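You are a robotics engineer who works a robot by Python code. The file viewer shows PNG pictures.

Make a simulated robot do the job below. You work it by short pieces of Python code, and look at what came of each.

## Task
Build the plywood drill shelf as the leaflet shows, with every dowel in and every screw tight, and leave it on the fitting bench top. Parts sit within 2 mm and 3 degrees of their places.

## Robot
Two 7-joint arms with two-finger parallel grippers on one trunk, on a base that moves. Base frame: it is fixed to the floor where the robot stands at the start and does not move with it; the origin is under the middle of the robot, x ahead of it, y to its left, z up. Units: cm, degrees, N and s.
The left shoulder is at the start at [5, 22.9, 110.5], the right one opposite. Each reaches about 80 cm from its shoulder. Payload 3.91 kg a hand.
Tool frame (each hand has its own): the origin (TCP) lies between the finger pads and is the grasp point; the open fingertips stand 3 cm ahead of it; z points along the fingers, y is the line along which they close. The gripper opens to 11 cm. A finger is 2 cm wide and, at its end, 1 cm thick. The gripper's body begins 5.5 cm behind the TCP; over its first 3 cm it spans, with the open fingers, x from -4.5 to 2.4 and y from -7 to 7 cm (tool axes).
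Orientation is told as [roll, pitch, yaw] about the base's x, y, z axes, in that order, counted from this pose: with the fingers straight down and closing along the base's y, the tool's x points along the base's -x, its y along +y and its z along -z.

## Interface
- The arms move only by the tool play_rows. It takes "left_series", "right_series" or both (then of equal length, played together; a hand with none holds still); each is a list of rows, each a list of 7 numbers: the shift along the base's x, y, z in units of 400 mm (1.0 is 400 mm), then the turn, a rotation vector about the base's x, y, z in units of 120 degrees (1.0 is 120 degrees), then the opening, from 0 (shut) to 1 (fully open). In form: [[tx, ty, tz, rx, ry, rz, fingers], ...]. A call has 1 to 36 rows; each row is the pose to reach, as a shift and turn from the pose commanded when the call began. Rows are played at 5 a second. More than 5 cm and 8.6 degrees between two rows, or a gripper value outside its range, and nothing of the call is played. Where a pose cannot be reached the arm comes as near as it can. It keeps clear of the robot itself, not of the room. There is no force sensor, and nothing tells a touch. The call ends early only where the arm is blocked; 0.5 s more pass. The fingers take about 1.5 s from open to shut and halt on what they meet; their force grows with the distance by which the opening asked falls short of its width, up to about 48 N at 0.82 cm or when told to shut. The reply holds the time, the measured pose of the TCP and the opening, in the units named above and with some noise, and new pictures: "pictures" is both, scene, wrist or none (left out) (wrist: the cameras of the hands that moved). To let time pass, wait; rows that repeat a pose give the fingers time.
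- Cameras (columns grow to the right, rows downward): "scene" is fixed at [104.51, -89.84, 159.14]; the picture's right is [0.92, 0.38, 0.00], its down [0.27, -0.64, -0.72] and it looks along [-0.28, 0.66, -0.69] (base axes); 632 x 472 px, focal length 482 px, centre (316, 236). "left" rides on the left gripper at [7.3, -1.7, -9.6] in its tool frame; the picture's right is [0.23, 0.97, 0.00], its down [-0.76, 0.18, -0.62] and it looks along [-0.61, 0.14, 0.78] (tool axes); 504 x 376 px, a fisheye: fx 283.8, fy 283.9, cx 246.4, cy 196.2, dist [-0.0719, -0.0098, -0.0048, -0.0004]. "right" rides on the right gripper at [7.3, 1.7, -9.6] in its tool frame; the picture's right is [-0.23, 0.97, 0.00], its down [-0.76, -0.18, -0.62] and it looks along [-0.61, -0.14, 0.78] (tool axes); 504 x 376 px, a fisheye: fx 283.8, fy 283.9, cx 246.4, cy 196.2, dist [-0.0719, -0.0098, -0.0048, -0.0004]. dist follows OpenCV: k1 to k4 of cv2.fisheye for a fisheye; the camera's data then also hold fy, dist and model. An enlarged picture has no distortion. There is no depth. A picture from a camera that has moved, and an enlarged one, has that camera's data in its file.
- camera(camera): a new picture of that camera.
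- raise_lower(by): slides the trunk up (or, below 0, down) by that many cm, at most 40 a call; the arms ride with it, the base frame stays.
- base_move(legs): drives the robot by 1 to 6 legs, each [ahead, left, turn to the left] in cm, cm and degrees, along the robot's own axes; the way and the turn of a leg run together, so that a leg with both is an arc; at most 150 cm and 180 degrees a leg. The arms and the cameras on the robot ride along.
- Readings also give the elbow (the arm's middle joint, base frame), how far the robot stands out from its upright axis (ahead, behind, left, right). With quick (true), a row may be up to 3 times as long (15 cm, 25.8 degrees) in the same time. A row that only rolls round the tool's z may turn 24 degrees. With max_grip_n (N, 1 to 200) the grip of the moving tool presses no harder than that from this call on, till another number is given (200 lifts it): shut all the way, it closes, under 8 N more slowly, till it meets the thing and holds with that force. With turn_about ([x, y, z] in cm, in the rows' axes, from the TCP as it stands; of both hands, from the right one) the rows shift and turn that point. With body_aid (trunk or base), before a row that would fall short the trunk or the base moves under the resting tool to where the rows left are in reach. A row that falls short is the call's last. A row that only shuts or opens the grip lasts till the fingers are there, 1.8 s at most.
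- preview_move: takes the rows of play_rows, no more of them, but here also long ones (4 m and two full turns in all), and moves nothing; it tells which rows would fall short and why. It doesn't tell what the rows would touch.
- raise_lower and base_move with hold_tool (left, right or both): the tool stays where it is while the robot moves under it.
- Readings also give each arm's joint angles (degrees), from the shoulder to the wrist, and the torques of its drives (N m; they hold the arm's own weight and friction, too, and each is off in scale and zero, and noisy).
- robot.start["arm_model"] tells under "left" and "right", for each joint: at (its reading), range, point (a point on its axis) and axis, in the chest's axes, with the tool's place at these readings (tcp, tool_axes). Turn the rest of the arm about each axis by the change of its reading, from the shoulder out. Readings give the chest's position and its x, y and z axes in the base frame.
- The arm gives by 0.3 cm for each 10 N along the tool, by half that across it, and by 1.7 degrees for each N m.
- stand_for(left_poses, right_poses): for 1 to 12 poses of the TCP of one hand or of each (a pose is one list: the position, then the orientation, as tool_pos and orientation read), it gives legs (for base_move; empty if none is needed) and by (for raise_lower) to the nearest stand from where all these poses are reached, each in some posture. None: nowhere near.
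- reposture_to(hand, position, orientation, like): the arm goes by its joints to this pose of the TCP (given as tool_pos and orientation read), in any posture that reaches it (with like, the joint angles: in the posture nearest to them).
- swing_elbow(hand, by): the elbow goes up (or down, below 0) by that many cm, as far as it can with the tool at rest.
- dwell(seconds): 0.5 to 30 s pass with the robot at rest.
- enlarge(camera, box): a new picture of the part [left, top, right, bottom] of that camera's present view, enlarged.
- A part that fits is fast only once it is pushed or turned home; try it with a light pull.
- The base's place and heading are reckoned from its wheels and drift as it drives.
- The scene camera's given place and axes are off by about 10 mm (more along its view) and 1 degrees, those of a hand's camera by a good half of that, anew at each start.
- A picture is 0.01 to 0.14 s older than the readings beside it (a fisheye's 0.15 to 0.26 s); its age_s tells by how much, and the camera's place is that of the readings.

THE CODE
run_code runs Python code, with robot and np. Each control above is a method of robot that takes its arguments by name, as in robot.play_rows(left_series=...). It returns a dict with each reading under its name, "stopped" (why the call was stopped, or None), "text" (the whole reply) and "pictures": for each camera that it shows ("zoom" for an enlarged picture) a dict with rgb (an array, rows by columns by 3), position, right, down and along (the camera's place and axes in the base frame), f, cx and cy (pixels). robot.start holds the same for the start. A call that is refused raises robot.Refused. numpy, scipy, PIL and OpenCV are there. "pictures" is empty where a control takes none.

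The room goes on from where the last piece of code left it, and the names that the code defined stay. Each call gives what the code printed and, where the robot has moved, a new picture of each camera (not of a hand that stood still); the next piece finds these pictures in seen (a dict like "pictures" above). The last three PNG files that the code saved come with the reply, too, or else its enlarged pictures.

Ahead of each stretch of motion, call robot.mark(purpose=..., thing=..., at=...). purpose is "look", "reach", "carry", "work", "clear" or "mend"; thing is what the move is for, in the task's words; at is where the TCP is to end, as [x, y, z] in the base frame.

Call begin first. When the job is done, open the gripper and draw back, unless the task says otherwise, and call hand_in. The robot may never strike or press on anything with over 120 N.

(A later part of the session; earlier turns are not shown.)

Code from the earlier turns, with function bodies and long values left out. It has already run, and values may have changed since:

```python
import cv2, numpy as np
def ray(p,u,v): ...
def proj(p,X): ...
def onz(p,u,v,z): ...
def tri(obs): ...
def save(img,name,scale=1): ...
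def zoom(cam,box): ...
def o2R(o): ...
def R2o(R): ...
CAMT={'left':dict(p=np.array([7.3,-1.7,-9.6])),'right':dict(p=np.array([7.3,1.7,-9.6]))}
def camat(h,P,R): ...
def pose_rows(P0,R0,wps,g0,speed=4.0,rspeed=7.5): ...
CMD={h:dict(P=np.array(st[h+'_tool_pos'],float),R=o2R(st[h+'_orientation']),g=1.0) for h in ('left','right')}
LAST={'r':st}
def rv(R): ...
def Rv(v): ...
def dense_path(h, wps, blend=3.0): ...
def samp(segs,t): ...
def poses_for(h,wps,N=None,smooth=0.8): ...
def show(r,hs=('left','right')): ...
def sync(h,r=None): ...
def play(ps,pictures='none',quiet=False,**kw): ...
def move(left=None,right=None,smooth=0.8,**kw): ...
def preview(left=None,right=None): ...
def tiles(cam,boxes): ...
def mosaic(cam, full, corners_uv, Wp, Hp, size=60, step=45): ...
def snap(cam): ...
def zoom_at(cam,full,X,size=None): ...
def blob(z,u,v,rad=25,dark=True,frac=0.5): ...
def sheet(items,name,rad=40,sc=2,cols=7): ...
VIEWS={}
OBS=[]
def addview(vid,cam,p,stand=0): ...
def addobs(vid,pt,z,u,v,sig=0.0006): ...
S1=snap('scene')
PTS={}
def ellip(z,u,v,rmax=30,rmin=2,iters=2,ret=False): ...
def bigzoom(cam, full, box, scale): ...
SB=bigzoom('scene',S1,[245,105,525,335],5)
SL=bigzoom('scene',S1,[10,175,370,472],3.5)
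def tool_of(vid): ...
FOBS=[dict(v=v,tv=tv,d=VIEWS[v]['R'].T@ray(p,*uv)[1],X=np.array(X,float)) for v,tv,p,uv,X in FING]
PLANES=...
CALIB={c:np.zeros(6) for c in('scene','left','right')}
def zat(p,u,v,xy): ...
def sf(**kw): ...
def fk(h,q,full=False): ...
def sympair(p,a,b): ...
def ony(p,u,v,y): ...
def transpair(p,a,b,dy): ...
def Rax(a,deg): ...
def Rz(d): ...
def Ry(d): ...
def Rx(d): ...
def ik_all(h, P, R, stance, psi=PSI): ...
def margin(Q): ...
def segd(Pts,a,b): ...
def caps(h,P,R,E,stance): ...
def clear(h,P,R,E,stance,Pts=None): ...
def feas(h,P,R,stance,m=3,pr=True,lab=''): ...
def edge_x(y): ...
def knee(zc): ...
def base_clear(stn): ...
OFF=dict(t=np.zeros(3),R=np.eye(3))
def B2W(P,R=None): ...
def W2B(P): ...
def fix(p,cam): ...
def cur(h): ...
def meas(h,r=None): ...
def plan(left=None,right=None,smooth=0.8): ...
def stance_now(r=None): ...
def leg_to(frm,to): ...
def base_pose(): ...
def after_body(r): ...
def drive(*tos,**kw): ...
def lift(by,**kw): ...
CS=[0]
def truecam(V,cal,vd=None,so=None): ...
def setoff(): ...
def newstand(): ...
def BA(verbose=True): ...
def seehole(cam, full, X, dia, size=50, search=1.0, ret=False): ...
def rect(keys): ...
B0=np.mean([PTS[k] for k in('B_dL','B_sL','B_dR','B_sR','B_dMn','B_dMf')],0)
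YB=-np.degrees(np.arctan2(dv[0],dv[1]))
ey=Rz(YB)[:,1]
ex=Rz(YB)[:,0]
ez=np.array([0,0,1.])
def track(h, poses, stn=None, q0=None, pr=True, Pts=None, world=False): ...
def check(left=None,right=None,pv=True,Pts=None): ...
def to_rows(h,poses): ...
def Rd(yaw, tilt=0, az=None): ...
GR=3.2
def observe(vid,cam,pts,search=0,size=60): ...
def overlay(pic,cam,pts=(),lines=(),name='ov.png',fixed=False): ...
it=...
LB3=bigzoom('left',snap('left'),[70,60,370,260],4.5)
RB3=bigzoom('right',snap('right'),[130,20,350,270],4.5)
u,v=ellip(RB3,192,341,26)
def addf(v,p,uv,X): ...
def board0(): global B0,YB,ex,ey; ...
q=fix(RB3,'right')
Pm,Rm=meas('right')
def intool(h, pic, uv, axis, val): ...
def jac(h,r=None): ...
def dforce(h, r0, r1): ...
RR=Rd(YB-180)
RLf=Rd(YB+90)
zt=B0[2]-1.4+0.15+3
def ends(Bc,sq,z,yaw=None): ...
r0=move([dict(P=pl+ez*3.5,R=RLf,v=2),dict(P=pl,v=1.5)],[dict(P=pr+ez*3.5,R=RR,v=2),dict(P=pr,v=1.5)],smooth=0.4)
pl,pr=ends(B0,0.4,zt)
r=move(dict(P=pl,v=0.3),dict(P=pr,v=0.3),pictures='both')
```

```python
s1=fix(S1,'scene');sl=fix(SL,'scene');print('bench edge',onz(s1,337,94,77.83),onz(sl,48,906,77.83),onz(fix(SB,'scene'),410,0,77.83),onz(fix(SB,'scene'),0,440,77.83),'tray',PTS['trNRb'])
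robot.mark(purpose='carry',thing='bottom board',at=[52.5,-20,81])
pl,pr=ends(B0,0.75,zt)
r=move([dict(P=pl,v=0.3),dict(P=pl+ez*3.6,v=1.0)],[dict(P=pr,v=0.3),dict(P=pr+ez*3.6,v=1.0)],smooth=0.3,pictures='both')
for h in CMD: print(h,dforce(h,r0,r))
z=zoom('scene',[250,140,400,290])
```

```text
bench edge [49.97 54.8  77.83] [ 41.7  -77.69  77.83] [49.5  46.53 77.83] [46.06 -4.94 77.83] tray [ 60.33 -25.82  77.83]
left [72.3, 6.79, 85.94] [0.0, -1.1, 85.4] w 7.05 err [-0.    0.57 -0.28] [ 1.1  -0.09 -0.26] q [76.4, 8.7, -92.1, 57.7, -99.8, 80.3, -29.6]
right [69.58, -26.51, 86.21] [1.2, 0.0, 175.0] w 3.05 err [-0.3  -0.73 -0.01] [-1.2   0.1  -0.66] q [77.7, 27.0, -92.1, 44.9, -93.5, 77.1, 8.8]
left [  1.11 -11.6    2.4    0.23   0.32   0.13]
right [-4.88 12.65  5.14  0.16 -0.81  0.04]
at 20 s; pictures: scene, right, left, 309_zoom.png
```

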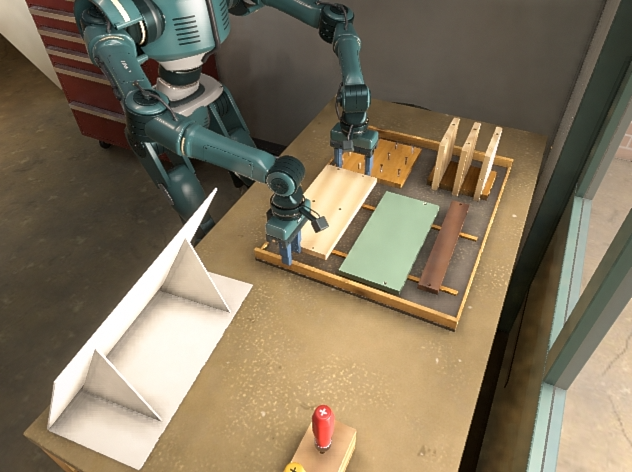

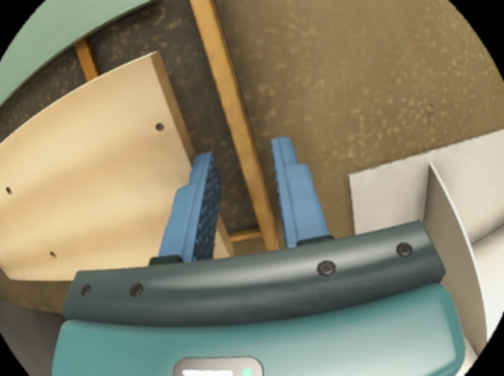

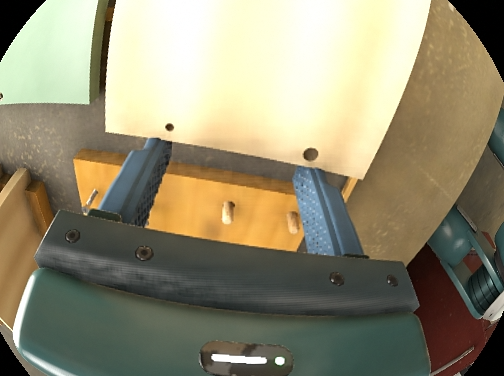

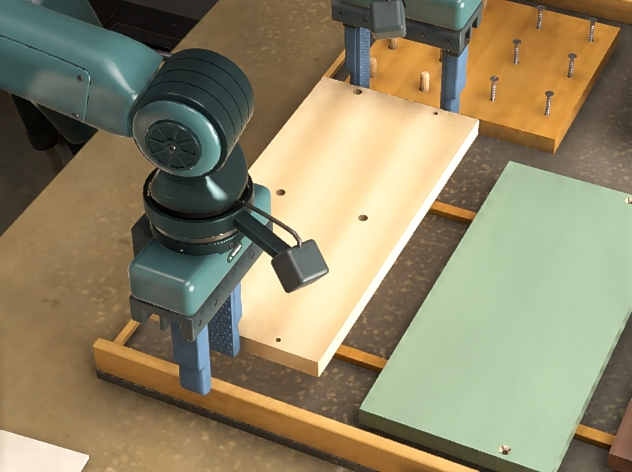

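```python
Bt=np.array([53.7,-2.0,0]);zb=ZB=77.83
pl1,pr1=ends(Bt+[0.3,0,0],0.75,zt+3.6);plm,prm=ends(np.array([66,-3.5,0]),0.75,zt+4.2);pl2,pr2=ends(Bt,0.75,ZB+3.15+1.5);pl3,pr3=ends(Bt,0.75,ZB+3.2)
wl=[dict(P=plm,v=2),dict(P=pl1,v=2),dict(P=pl2,v=1.5),dict(P=pl3,v=0.6)];wr=[dict(P=prm,v=2),dict(P=pr1,v=2),dict(P=pr2,v=1.5),dict(P=pr3,v=0.6)]
check(wl,wr)
r=move(wl,wr,pictures='both')
z=zoom('scene',[200,140,380,290])
```

```text
left n 16 min margin 32.7 min clear 33.0 max jump 7 end q [69.0, 26.0, -100.0, 106.0, -114.0, 78.0, 4.0] E [ 56.8  42.3 107.3] psi -94.0
right n 16 min margin 37.2 min clear 3.4 max jump 8 end q [65.0, 53.0, -91.0, 102.0, -110.0, 73.0, 41.0] E [ 28.8 -34.6 109.4] psi 88.0
every row is in reach
left [54.65, 13.55, 81.0] [0.0, -1.2, 85.7] w 7.04 err [-0.03  0.57 -0.03] [ 1.2  -0.09  0.04] q [69.2, 26.4, -100.3, 105.6, -113.7, 78.2, 4.1]
right [52.07, -19.76, 81.06] [1.2, 0.0, 175.2] w 3.07 err [-0.18 -0.73  0.03] [-1.2   0.1  -0.46] q [72.6, 53.1, -100.9, 101.4, -107.0, 69.0, 42.7]
at 23 s; pictures: scene, right, left, 313_zoom.png
```

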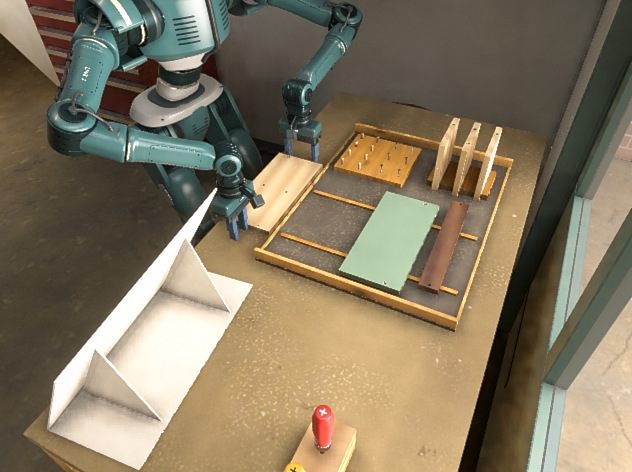

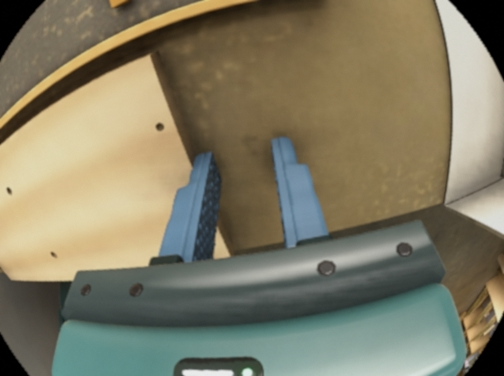

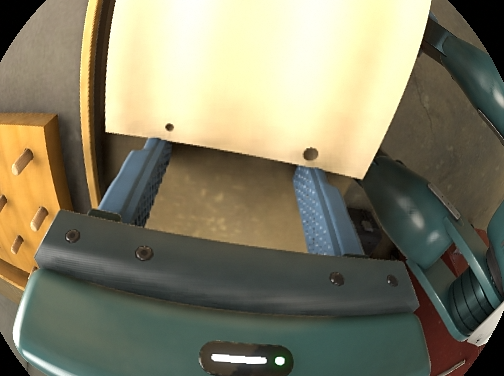

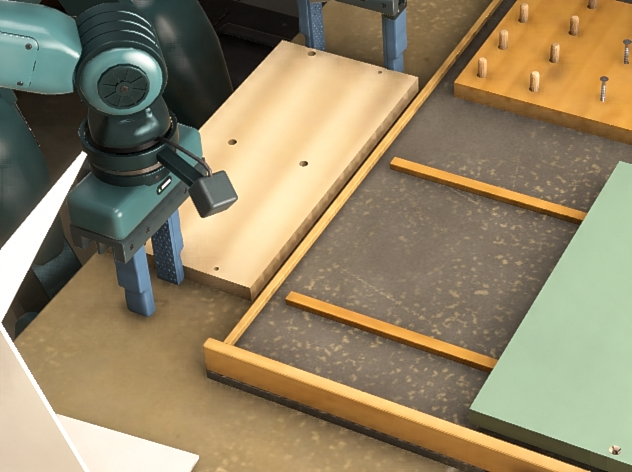

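```python
pl,pr=ends(Bt,-1.0,ZB+3.2)
robot.mark(purpose='clear',thing='bottom board',at=W2B(pr).tolist())
r=move(dict(P=pl,v=0.8),dict(P=pr,v=0.8),quiet=True)
robot.mark(purpose='reach',thing='dowel',at=W2B(PTS['D0']+[0,0,1.8]).tolist())
RDW=Rd(YB+90)
r=move([dict(P=pl+ez*6.5,v=3),dict(P=PTS['D0']+[0,0,5.5],R=RDW,g=3/11,v=3)],[dict(P=pr+ez*8,v=3),dict(P=[41,-14,103],v=3.5)],pictures='both')
LB4=bigzoom('left',snap('left'),[150,60,330,240],6);overlay(LB4,'left',[PTS[k] for k in('D0','D1','D4','HcNR')],name='lb.png')
```

```text
left [67.29, 13.46, 87.49] [0.1, -0.2, 85.4] w 3.04 err [-0.05  0.03  0.04] [ 0.21  0.08 -0.26] q [77.4, 26.1, -93.4, 86.4, -100.9, 80.6, -18.1]
right [40.53, -14.09, 103.0] [0.0, 0.1, 175.4] w 3.19 err [-0.15 -0.01  0.  ] [-0.01 -0.1  -0.26] q [95.4, 68.9, -86.4, 138.7, -82.2, 94.3, 59.8]
at 27 s; pictures: scene, right, left, lb.png
```

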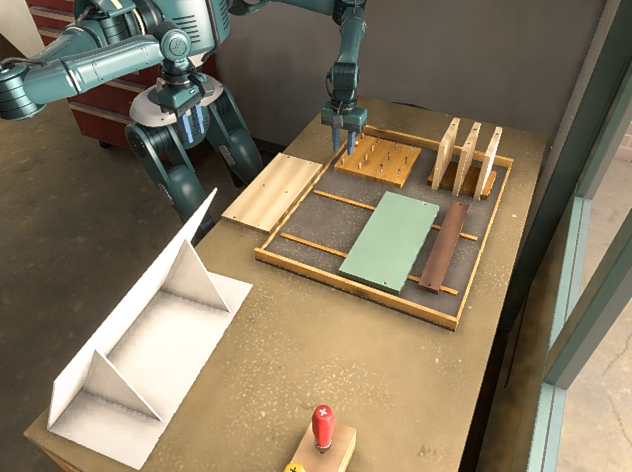

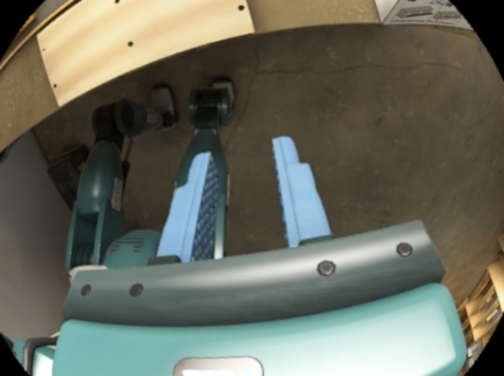

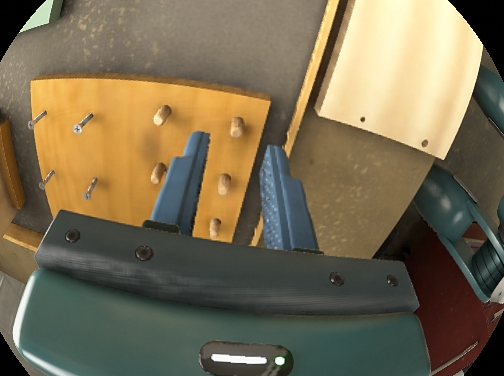

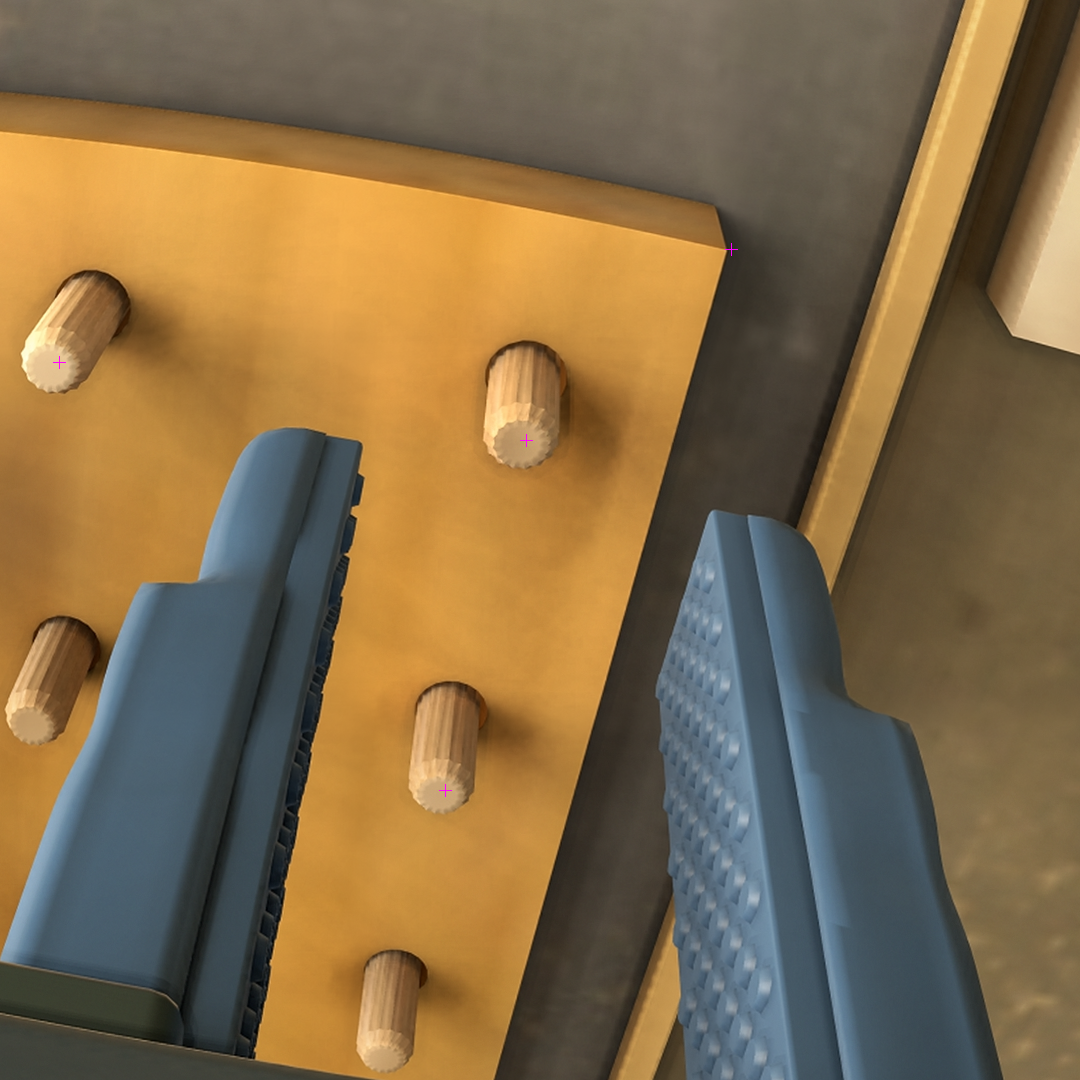

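```python
full=snap('left');addview('L4','left',full,CS[0])
for k,uv in dict(HcNR=(725,250),D0=(523,443),D4=(52,367),D1=(442,794),D5=(31,726),D2=(384,1055)).items(): addobs('L4',k,LB4,*uv,sig=0.001)
addf('L4',LB4,(362,442),(1,-1.5,3));addf('L4',LB4,(712,511),(1,1.5,3))
TH=1.4
MH={'dL':(-3.5,14.3),'sL':(3.5,14.3),'dMn':(-3.5,0),'dMf':(3.5,0),'dR':(-3.5,-14.3),'sR':(3.5,-14.3)}
SHELF=dict(P=np.array([53.65,-2.0,ZB]),R=Rz(YB))
def sh(a,b,c): return SHELF['P']+SHELF['R']@np.array([a,b,c],float)
def holes(cam,keys,c=TH,size=60,search=0,full=None):
    full=full or snap(cam);out=[]
    for k in keys:
        X=sh(*MH[k],c)
        try:
            z,u,v,n=seehole(cam,full,X,0.8 if k[0]=='d' else 0.45,size=size,search=search);zf=fix(z,cam)
            out.append(dict(k=k,z=z,zf=zf,u=u,v=v,n=n,M=np.array([*MH[k],c]),X=onz(zf,u,v,X[2]),cam=cam));print(cam,k,n,out[-1]['X'],'d',out[-1]['X']-X)
        except Exception as e: print(cam,k,'fail')
    return out
def hs(o,name='sh.png',**kw): sheet([(a['k']+' %d'%a['n'],a['z'],a['u'],a['v']) for a in o],name,**kw)
def fitplanar(o):
    M=np.array([a['M'][:2] for a in o]);X=np.array([a['X'][:2] for a in o]);m=M-M.mean(0);x=X-X.mean(0)
    th=np.arctan2((m[:,0]*x[:,1]-m[:,1]*x[:,0]).sum(),(m*x).sum());R=Rz(np.degrees(th));t=X.mean(0)-R[:2,:2]@M.mean(0)
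    print('fit',t,round(np.degrees(th),2),'res',np.abs(M@R[:2,:2].T+t-X).max().round(3));return np.r_[t,ZB],R
o=holes('scene',list(MH),search=0.3);SHELF['P'],SHELF['R']=fitplanar(o)
o2=holes('left',['dL','sL'])+holes('right',['dMn','dMf','dR'],size=50);hs(o+o2,cols=6)
BA(False);print(PTS['D0'],CALIB)
```

```text
scene dL 72 [51.03 12.62 79.23] d [-0.04  0.12  0.  ]
scene sL 71 [58.04 12.2  79.23] d [-0.02  0.15  0.  ]
scene dMn 72 [50.12 -1.63 79.23] d [-0.03  0.15  0.  ]
scene dMf 72 [57.14 -2.07 79.23] d [-0.    0.16  0.  ]
scene dR 72 [ 49.21 -15.9   79.23] d [-0.03  0.15  0.  ]
scene sR 72 [ 56.23 -16.33  79.23] d [0.   0.17 0.  ]
fit [53.63 -1.85] -3.63 res 0.023
left dL 56 [51.06 12.61 79.23] d [ 0.02 -0.03  0.  ]
left sL 72 [58.1  12.18 79.23] d [ 0.07 -0.02  0.  ]
right dMn 72 [50.09 -1.78 79.23] d [-0.05 -0.15  0.  ]
right dMf 72 [57.08 -2.22 79.23] d [-0.04 -0.15  0.  ]
right dR 72 [ 49.19 -16.01  79.23] d [-0.04 -0.11  0.  ]
[67.33 13.81 81.96] {'scene': array([ 0.02, -0.64, -1.44, -0.5 , -1.05,  0.9 ]), 'left': array([ 0.55,  0.23, -0.81, -0.29,  0.02,  0.47]), 'right': array([ 0.02, -0.01, -0.77,  0.28,  0.02,  0.12])}
at 27 s; pictures: sh.png
```

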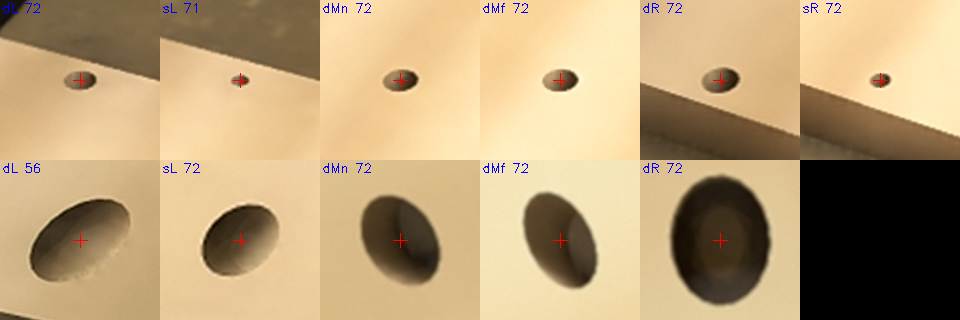

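```python
D=PTS['D0'];Pg=D+[0,0,3-1.2]
r=move([dict(P=Pg,g=2/11,v=1.5)],quiet=True)
r=robot.play_rows(left_series=[[0,0,0,0,0,0,0]],pictures='none');LAST['r']=r;CMD['left']['g']=0;show(r,['left'])
zg=bigzoom('left',snap('left'),[190,100,280,220],6);save(zg['rgb'],'g0.png');GR0=meas('left')
H=sh(*MH['dL'],TH)
robot.mark(purpose='carry',thing='dowel',at=W2B(H+[0,0,4]).tolist())
r=move([dict(P=Pg+[0,0,3.6],v=1.5),dict(P=[H[0]+2,H[1],Pg[2]+3.6],v=3),dict(P=H+[0,0,3+1.9+1.5],v=2)],smooth=0.6,pictures='both')
zg2=bigzoom('left',snap('left'),[180,70,290,220],6);save(zg2['rgb'],'g1.png')
z=zoom_at('scene',fix(S1,'scene'),H+[0,0,2.5])
save(z['rgb'],'g2.png')
```

```text
left [67.44, 13.42, 83.66] [0.2, -0.2, 85.5] w 0.58 err [ 0.09 -0.01 -0.1 ] [ 0.21  0.18 -0.16] q [73.9, 24.7, -95.0, 83.0, -103.3, 77.1, -19.2]
left [51.0, 12.52, 85.68] [0.2, -0.2, 85.5] w 0.58 err [-0.05  0.06  0.05] [ 0.21  0.18 -0.16] q [71.9, 25.2, -97.9, 114.5, -111.3, 83.2, 12.1]
at 32 s; pictures: scene, left, g0.png, g1.png, g2.png
```

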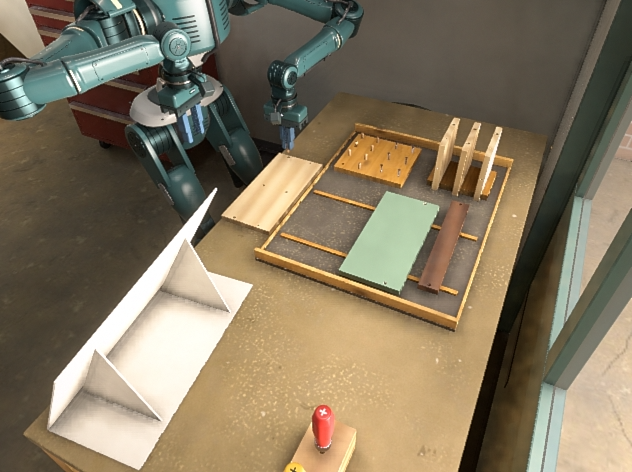

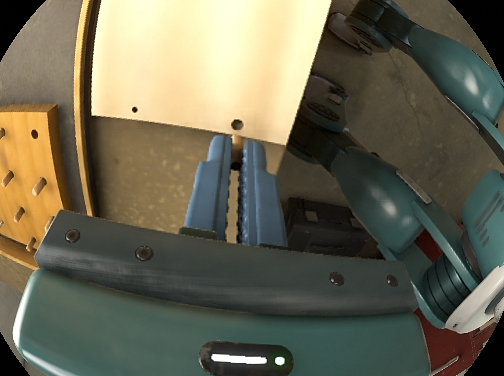

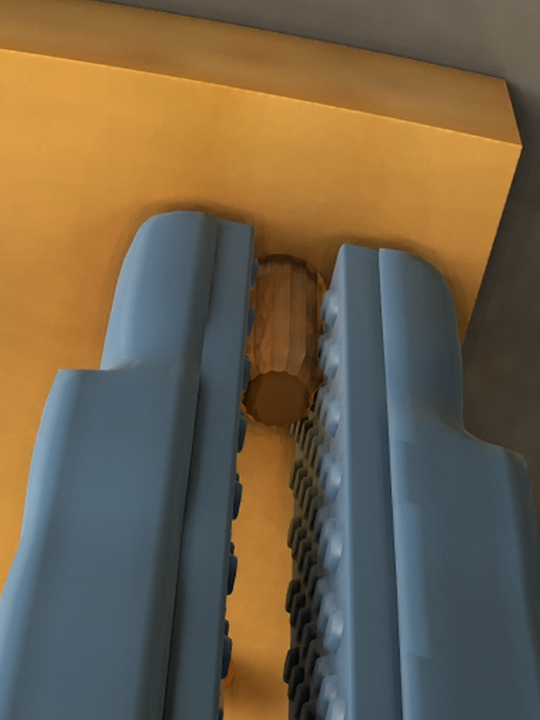

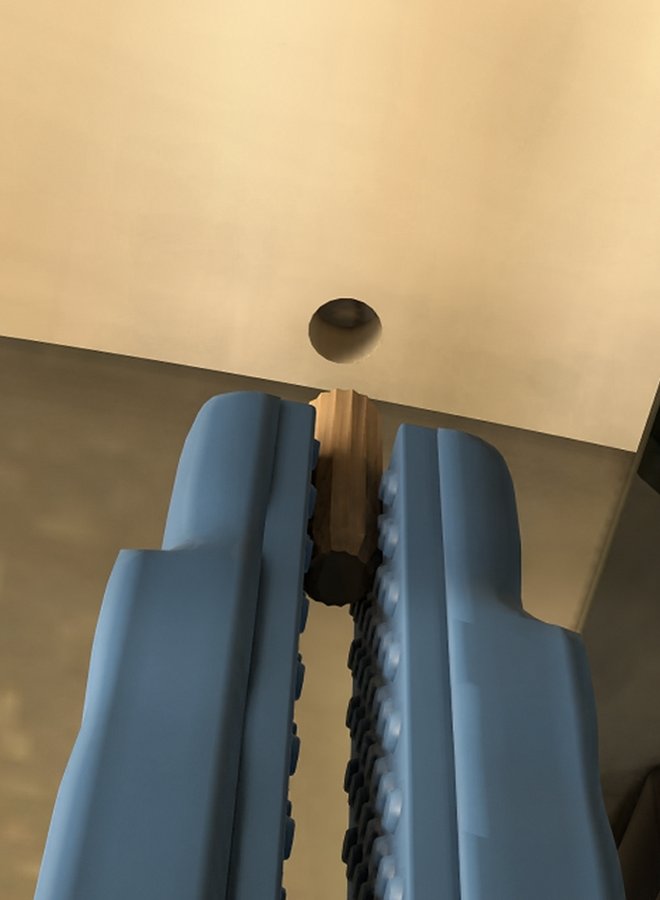

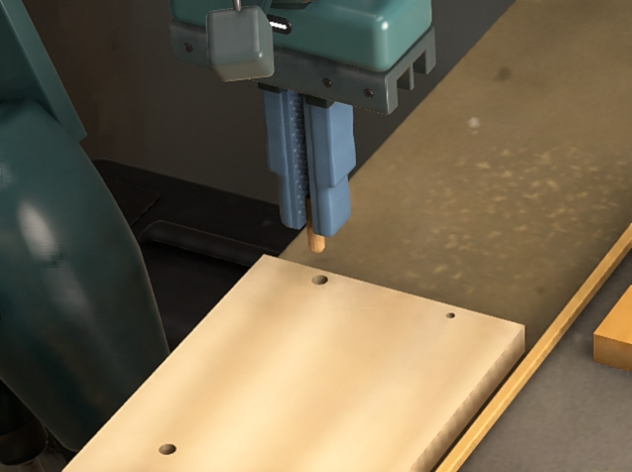

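```python
Pm,Rm=meas('left');print(Pm)
ztop=(GR0[1].T@(PTS['D0']-GR0[0]));print('dowel top in tool at the grasp',ztop)
print('top',intool('left',zg,(276,398),2,ztop[2]),intool('left',zg2,(335,577),2,ztop[2]))
u,v=ellip(zg2,345,330,50);hz=Pm[2]-(ZB+TH);Ht=intool('left',zg2,(u,v),2,hz);print('hole in tool',Ht,'world',Pm+Rm@Ht,H)
def tool2pic(h,pic,X):
    o=CAMT[h]['p']+CAMT[h]['R']@CALIB[h][:3];M=CAMT[h]['R']@Rv(CALIB[h][3:]);q=dict(pic);q.update(position=o,right=M[:,0],down=M[:,1],along=M[:,2]);return q if X is None else proj(q,X)
def circ(c,r,R=np.eye(3),n=24): return np.array([np.array(c)+R@np.array([r*np.cos(a),r*np.sin(a),0]) for a in np.linspace(0,2*np.pi,n+1)])
tp=tool2pic('left',zg2,None);c0=intool('left',zg2,(335,577),2,ztop[2])
overlay(zg2,'left',lines=[circ(c0,.3)]+[circ(c0+[0,0,L],.4) for L in (2.3,2.8)],name=None,fixed=True) if 0 else None
im=overlay(tp,'left',lines=[circ(c0,.3)]+[circ(c0+[0,0,L],.4) for L in (2.3,2.8)],name=None,fixed=True);save(im[250:700,200:500],'ov.png',2.5)
zf=fix(z,'scene');print('tip by scene',zat(zf,317,249,Pm+Rm@c0), 'rel',Rm.T@(zat(zf,317,249,Pm+Rm@c0)-Pm))
ee=ellip(zg2,345,330,50,ret=True)[2];print('hole dia',np.linalg.norm(intool('left',zg2,(u-ee[1][1]/2,v),2,hz)-intool('left',zg2,(u+ee[1][1]/2,v),2,hz)))
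```

```text
[50.99 12.7  85.68]
dowel top in tool at the grasp [-0.    0.09  1.7 ]
top [0.09 0.02 1.7 ] [0.09 0.01 1.7 ]
hole in tool [ 0.24 -0.04  6.45] world [51.   12.49 79.23] [51.04 12.64 79.23]
tip by scene [51.02 12.64 80.96] rel [ 0.08 -0.04  4.72]
hole dia 0.784416849364908
at 32 s; pictures: ov.png
```

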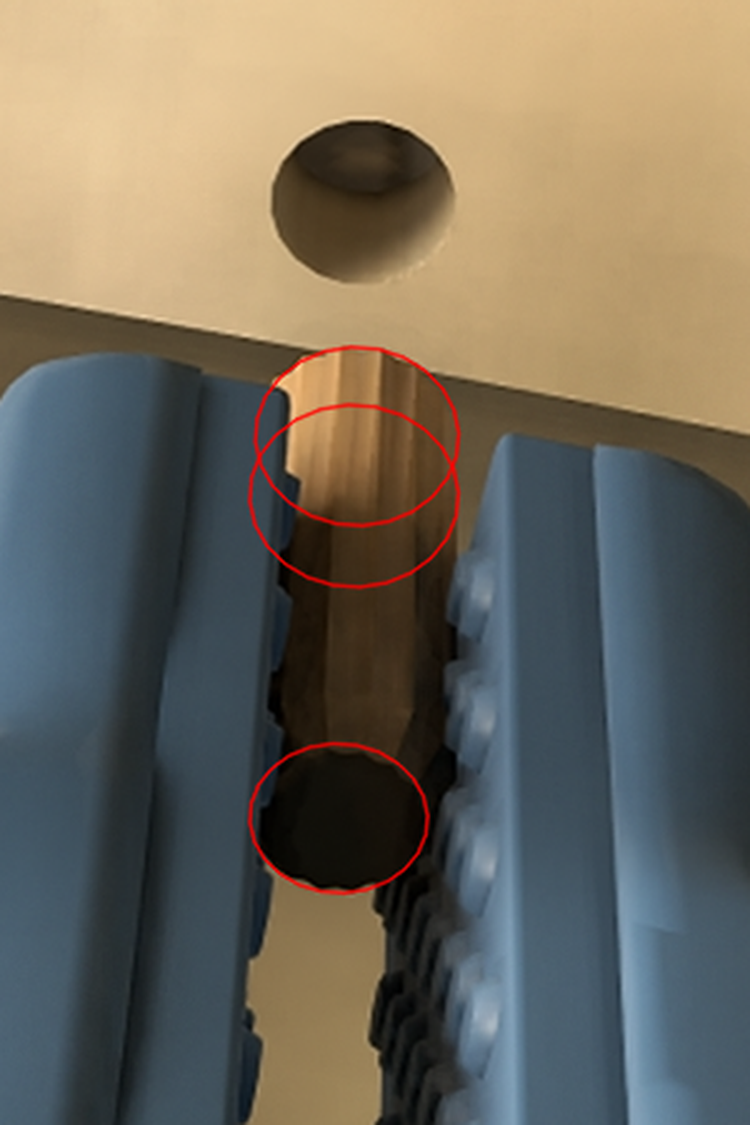

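```python
def step(h,d,v=0.5,R=None,ref=None,**kw):
    P,R0_=cur(h);w=dict(P=P+np.array(d,float),v=v)
    if R is not None: w['R']=R
    r=move(**{h:w},quiet=True,**kw);Pm,Rm=meas(h);P,R0_=cur(h)
    print(h,'cmd',P,'meas',Pm,'err',Pm-P,'rot',rv(Rm@R0_.T),'w',r[h+'_width'],'F',dforce(h,ref,r)[:3].round(1) if ref else '');return r
P,R=cur('left');corr=R@np.array([0.12,-0.05,0])
robot.mark(purpose='work',thing='dowel',at=W2B(H+[0,0,3.7]).tolist())
r0=step('left',corr+[0,0,-1.5],v=0.8)
zg3=bigzoom('left',snap('left'),[200,100,280,180],6)
for i in range(3): r=step('left',[0,0,-0.55],v=0.3,ref=r0)
zg4=bigzoom('left',snap('left'),[200,100,280,180],6);save(np.hstack([zg3['rgb'],zg4['rgb']]),'g.png')
z=zoom_at('scene',fix(S1,'scene'),H+[0,0,2.5]);save(z['rgb'],'g2.png')
```

```text
left cmd [51.08 12.52 84.13] meas [50.94 12.56 84.01] err [-0.14  0.04 -0.12] rot [ 0.21  0.19 -0.16] w 0.58 F 
left cmd [51.08 12.52 83.58] meas [51.09 12.36 83.7 ] err [ 0.   -0.16  0.12] rot [ 0.21  0.19 -0.16] w 0.58 F [-2.5  1.  -3.1]
left cmd [51.08 12.52 83.03] meas [51.08 12.53 83.23] err [0.   0.01 0.2 ] rot [ 0.31  0.08 -0.06] w 0.58 F [  0.4  -1.6 -11. ]
left cmd [51.08 12.52 82.48] meas [51.05 12.5  83.04] err [-0.03 -0.02  0.56] rot [ 0.3  -0.02 -0.16] w 0.58 F [  1.4  -3.1 -15.3]
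at 35 s; pictures: scene, left, g.png, g2.png
```

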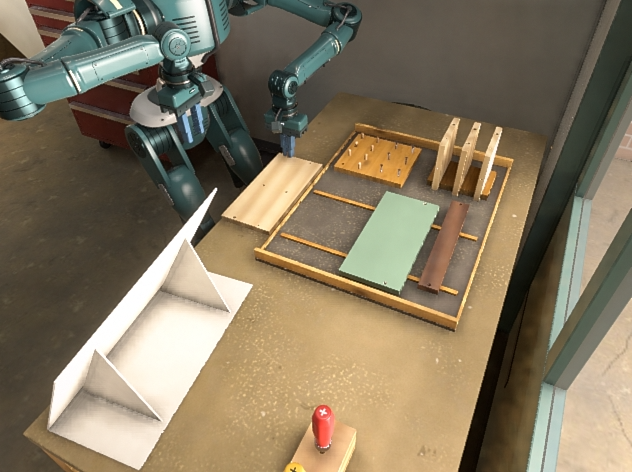

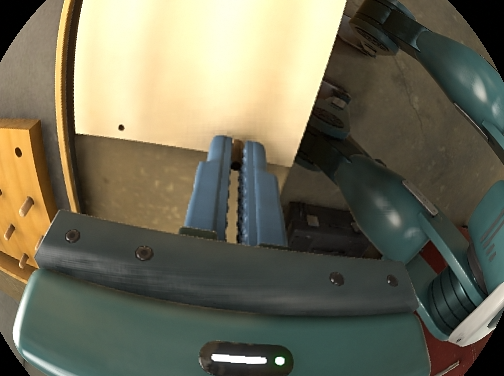

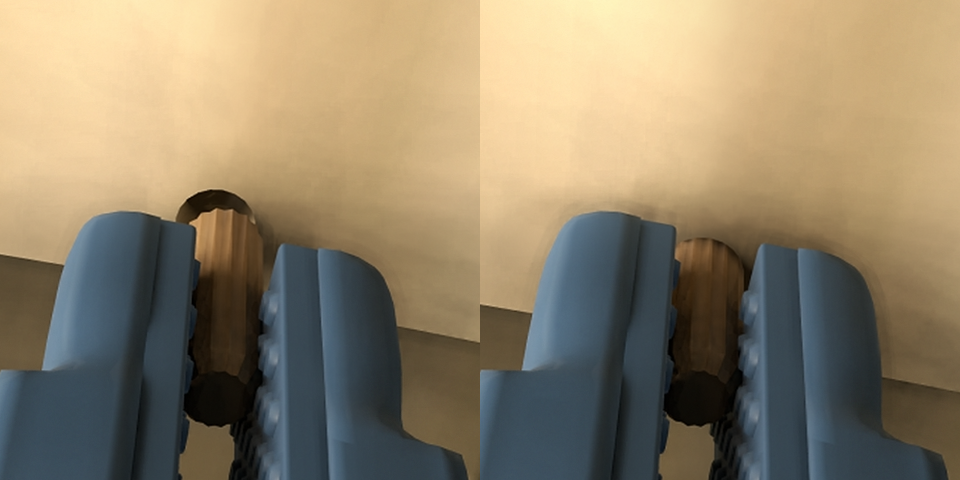

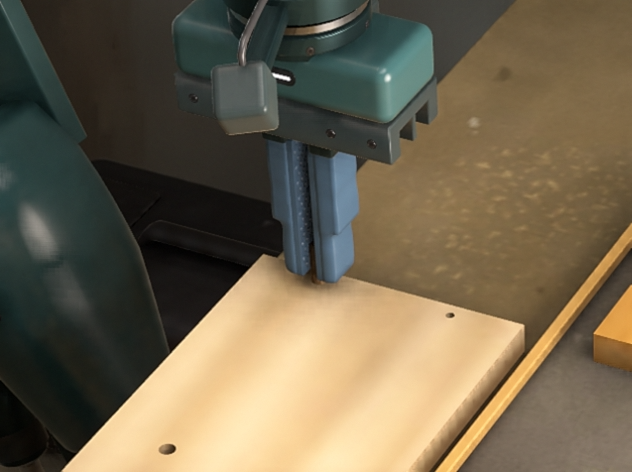

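```python
r=step('left',[0,0,-0.5],v=0.3,ref=r0)
zg5=bigzoom('left',snap('left'),[200,100,280,180],6);save(np.hstack([zg4['rgb'],zg5['rgb']]),'g.png')
def holez(h='left',k='sL'):
    full=snap(h);z,u,v,n=seehole(h,full,sh(*MH[k],TH),0.45,size=60,search=0.15);return onz(fix(z,h),u,v,ZB+TH),n
print(holez(),sh(*MH['sL'],TH))
```

```text
left cmd [51.08 12.52 81.98] meas [50.99 12.39 82.84] err [-0.1  -0.13  0.86] rot [-0.11 -0.19 -0.16] w 0.62 F [ -1.1   0.1 -19.5]
(array([57.97, 12.1 , 79.23]), 72) [58.03 12.2  79.23]
at 36 s; pictures: scene, g.png
```

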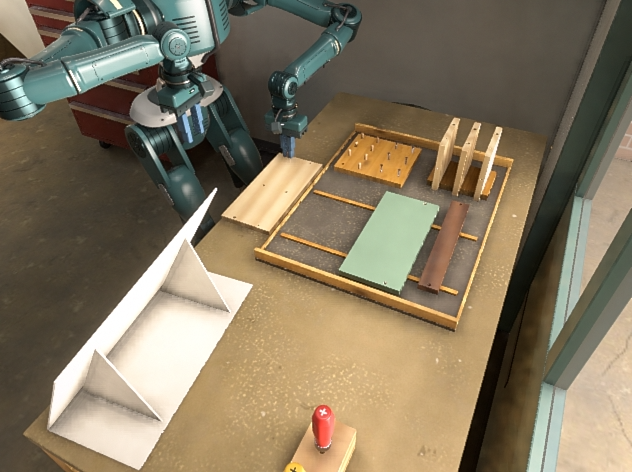

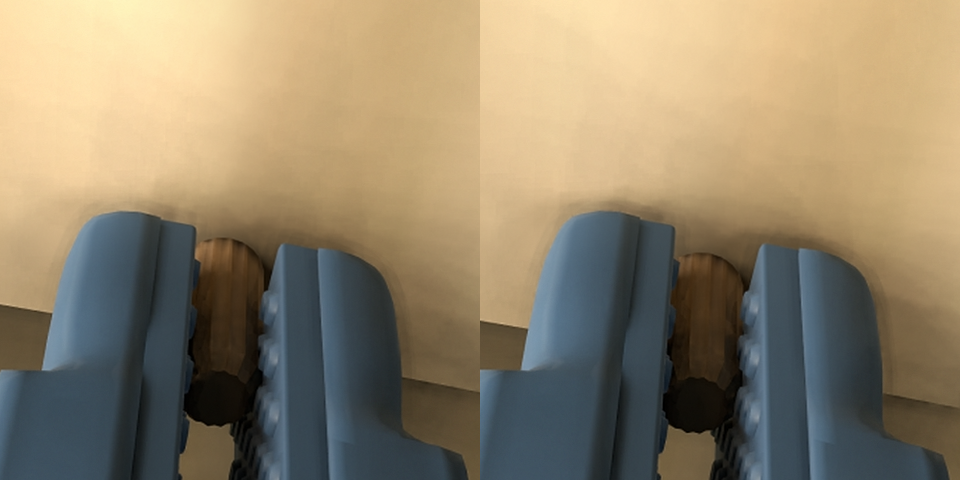

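```python
for nm,pic,top,rim in (('3',zg3,(217,398),(217,190)),('4',zg4,(217,398),(219,238)),('5',zg5,(217,404),(220,253))):
    t=intool('left',pic,top,0,0.09);m=intool('left',pic,rim,0,0.49);print(nm,t,m,'proud',m[2]-t[2])
print(LAST['r']['left_joint torques'],r0['left_joint torques'])
```

```text
3 [0.09 0.03 1.7 ] [ 0.49 -0.13  4.88] proud 3.1810128632795838
4 [0.09 0.03 1.7 ] [ 0.49 -0.09  3.84] proud 2.14641626364104
5 [0.09 0.03 1.61] [ 0.49 -0.07  3.55] proud 1.9428171240039784
[4.43, 1.03, 0.68, -0.54, -0.26, -0.39, 0.02] [10.17, 0.07, 5.65, 1.22, 0.01, 0.01, 0.04]
at 36 s; pictures: none, as the robot has not moved
```

```python
r=step('left',[0,0,-0.3],v=0.3,ref=r0)
zg6=bigzoom('left',snap('left'),[200,100,280,180],6)
zs6=zoom_at('scene',fix(S1,'scene'),H+[0,0,1])
Pm,Rm=meas('left');P,R=cur('left')
r=step('left',[0,0,Pm[2]-P[2]+0.3],v=0.5,ref=r0)
zg7=bigzoom('left',snap('left'),[200,100,280,180],6);save(np.hstack([zg5['rgb'],zg6['rgb'],zg7['rgb']]),'g.png')
zs7=zoom_at('scene',fix(S1,'scene'),H+[0,0,1]);save(np.hstack([zs6['rgb'],zs7['rgb']]),'g2.png')
print(ellip(zs6,*proj(fix(zs6,'scene'),sh(*MH['sL'],TH)),12),ellip(zs7,*proj(fix(zs7,'scene'),sh(*MH['sL'],TH)),12))
```

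```text
left cmd [51.08 12.52 81.68] meas [51.16 12.4  82.69] err [ 0.07 -0.12  1.01] rot [-0.11 -0.19 -0.16] w 0.62 F [  0.7  -3.3 -19.7]
left cmd [51.08 12.52 82.99] meas [51.01 12.52 82.86] err [-0.07  0.   -0.13] rot [ 0.29 -0.12 -0.06] w 0.58 F [-0.5  3.1  4. ]
Traceback (most recent call last):
  File "code42", line 9, in <module>
    print(ellip(zs6,*proj(fix(zs6,'scene'),sh(*MH['sL'],TH)),12),ellip(zs7,*proj(fix(zs7,'scene'),sh(*MH['sL'],TH)),12))
                                                                 ~~~~~^^^^^^^^^^^^^^^^^^^^^^^^^^^^^^^^^^^^^^^^^^^^^^^^^
  File "code14", line 31, in ellip
    e=cv2.fitEllipse(C[best[1],:2].astype(np.float32));inl=dist(e,C)<0.8;e=cv2.fitEllipse(C[inl,:2].astype(np.float32))
cv2.error: OpenCV(4.12.0) /io/opencv/modules/imgproc/src/shapedescr.cpp:356: error: (-215:Assertion failed) n >= 0 && (depth == CV_32F || depth == CV_32S) in function 'fitEllipseNoDirect'
at 38 s; pictures: scene, g.png, g2.png
```

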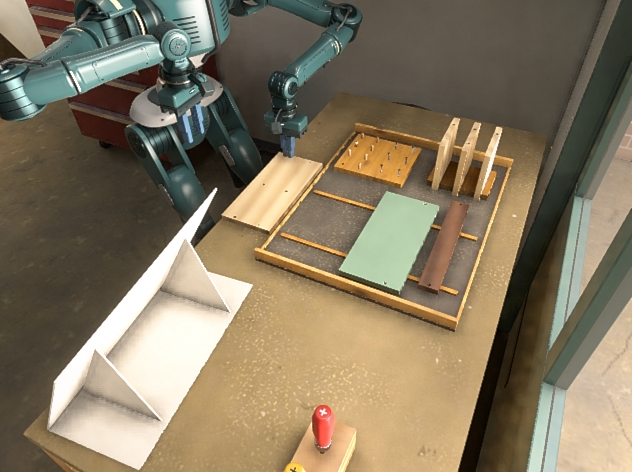

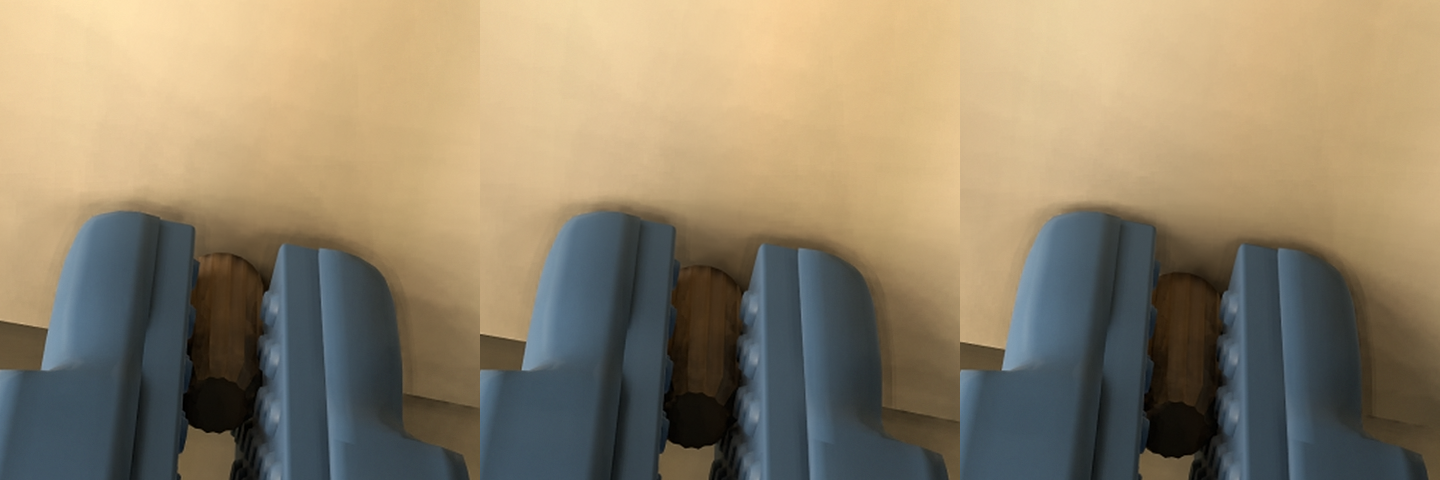

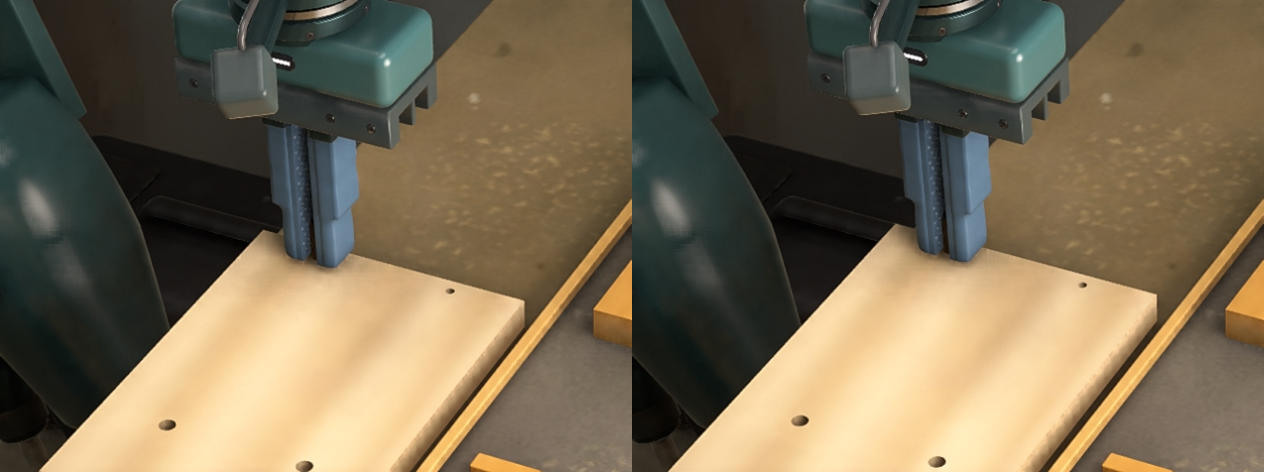

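```python
print('hole bottom',intool('left',zg2,(345,329),0,0.24-0.4)[2]-hz)
r=step('left',[0,0,-0.3],v=0.4)
P,R=cur('left')
robot.mark(purpose='clear',thing='dowel',at=W2B(P+[0,0,16]).tolist())
r=move([dict(g=2.2/11,n=2.5),dict(P=P+[0,0,4],g=3.4/11,v=2),dict(P=P+[3,5,19],v=4)],smooth=0.3)
zs=zoom_at('scene',fix(S1,'scene'),H+[2,-2,0]);save(zs['rgb'],'g.png')
o=holes('scene',['sL','dMn','dMf','dR','sR'],search=0.2);SHELF['P'],SHELF['R']=fitplanar(o)
stn=(17.9,30,-55,118)
RP=Rd(YB-90);RQ=Rd(YB)
for P,R in ((PTS['P1d']+[0,0,-5],RP),(PTS['P1d']+[0,0,6],RP),(H+[0,0,9],RQ),(H+[0,0,15],RQ)):
    Q,E,ps=ik_all('left',P,R,stn,np.array([-110.,-90,-70]));print(Q[margin(Q)>0].round().tolist())
```

```text
hole bottom 0.9210103354721273
left cmd [51.08 12.52 82.69] meas [51.05 12.7  82.73] err [-0.03  0.18  0.04] rot [ 0.19 -0.11 -0.16] w 0.58 F 
left [53.99, 17.4, 101.64] [-0.1, -0.2, 85.5] w 3.34 err [-0.16  0.1  -0.05] [ 0.19 -0.12 -0.16] q [89.1, 36.7, -83.8, 122.9, -87.5, 95.2, 6.7]
scene sL 72 [58.   12.36 79.23] d [-0.03  0.16  0.  ]
scene dMn 72 [50.07 -1.49 79.23] d [-0.07  0.14  0.  ]
scene dMf 72 [57.07 -1.92 79.23] d [-0.05  0.15  0.  ]
scene dR 72 [ 49.19 -15.75  79.23] d [-0.04  0.15  0.  ]
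scene sR 72 [ 56.2  -16.17  79.23] d [-0.02  0.17  0.  ]
fit [53.59 -1.7 ] -3.6 res 0.027
[[56.0, 57.0, -46.0, 46.0, 67.0, -87.0, -56.0], [69.0, 60.0, -76.0, 46.0, 86.0, -80.0, -54.0], [84.0, 60.0, -108.0, 46.0, 104.0, -72.0, -55.0], [56.0, 57.0, -46.0, 46.0, -113.0, 87.0, 124.0], [69.0, 60.0, -76.0, 46.0, -94.0, 80.0, 126.0], [84.0, 60.0, -108.0, 46.0, -76.0, 72.0, 125.0]]
[[72.0, 62.0, -56.0, 52.0, 72.0, -99.0, -53.0], [90.0, 65.0, -90.0, 52.0, 90.0, -90.0, -52.0], [108.0, 62.0, -124.0, 52.0, 108.0, -81.0, -53.0], [72.0, 62.0, -56.0, 52.0, -108.0, 99.0, 127.0], [90.0, 65.0, -90.0, 52.0, -90.0, 90.0, 128.0], [108.0, 62.0, -124.0, 52.0, -72.0, 81.0, 127.0]]
[[48.0, 48.0, -66.0, 127.0, 63.0, -98.0, 122.0], [75.0, 51.0, -96.0, 127.0, 71.0, -82.0, 129.0], [100.0, 45.0, -124.0, 127.0, 78.0, -64.0, 134.0], [48.0, 48.0, -66.0, 127.0, -117.0, 98.0, -58.0], [75.0, 51.0, -96.0, 127.0, -109.0, 82.0, -51.0], [100.0, 45.0, -124.0, 127.0, -102.0, 64.0, -46.0]]
[[56.0, 48.0, -63.0, 130.0, 73.0, -104.0, 126.0], [83.0, 52.0, -93.0, 130.0, 81.0, -86.0, 130.0], [109.0, 47.0, -122.0, 130.0, 89.0, -68.0, 132.0], [56.0, 48.0, -63.0, 130.0, -107.0, 104.0, -54.0], [83.0, 52.0, -93.0, 130.0, -99.0, 86.0, -50.0], [109.0, 47.0, -122.0, 130.0, -91.0, 68.0, -48.0]]
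at 41 s; pictures: scene, left, g.png
```

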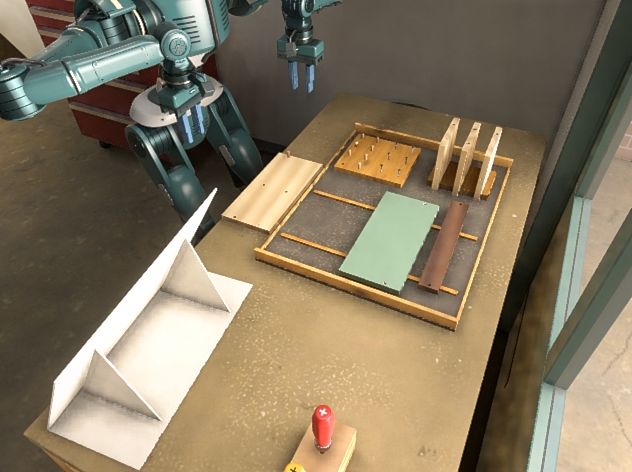

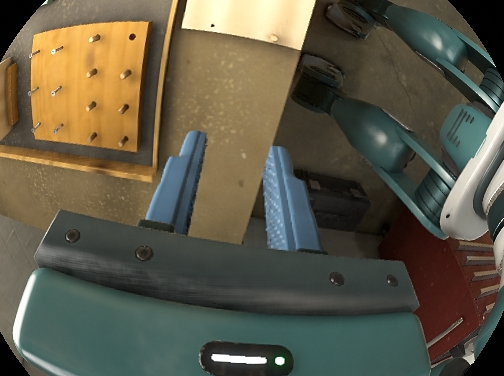

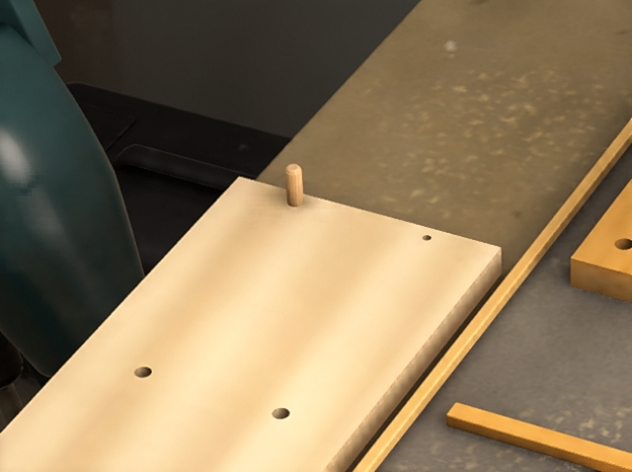

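```python
SC=[('S%d'%i,.8) for i in range(6)]
PTS['Hh0']=np.array([67.35,13.8,80.33]);PLANES['hold']=lambda k:k[:2] in('Hc','Hh')
it=observe('L5','left',SC[:5]+[('Hh0',.9)],size=50)
z,u,v,n=seehole('scene',snap('scene'),PTS['Hh0'],.9,search=0);addobs('S','Hh0',z,u,v);it.append(('S',z,u,v))
sheet(it,'sh.png')
robot.mark(purpose='reach',thing='left side panel',at=[94,23.5,88])
r=drive((17.8,30,-55));newstand()
```

```text
legs [[-7.7, 11.8, -40.8]]
None base [18.4, 30.03, -56.8] chest [18.34, 30.2, 118.13] t 43.6 out [41.0, 29.5, 45.8, 56.9]
left [45.88, 6.53, 101.48] [0.0, -0.1, 43.6] w 3.34 err [0. 0. 0.] [0. 0. 0.] q [89.1, 36.6, -83.8, 122.8, -87.6, 95.2, 6.6]
right [14.91, -7.65, 103.05] [0.0, 0.0, 133.4] w 3.19 err [0. 0. 0.] [0. 0. 0.] q [95.5, 68.9, -86.3, 138.7, -82.0, 94.4, 59.9]
at 44 s; pictures: scene, right, left, sh.png
```

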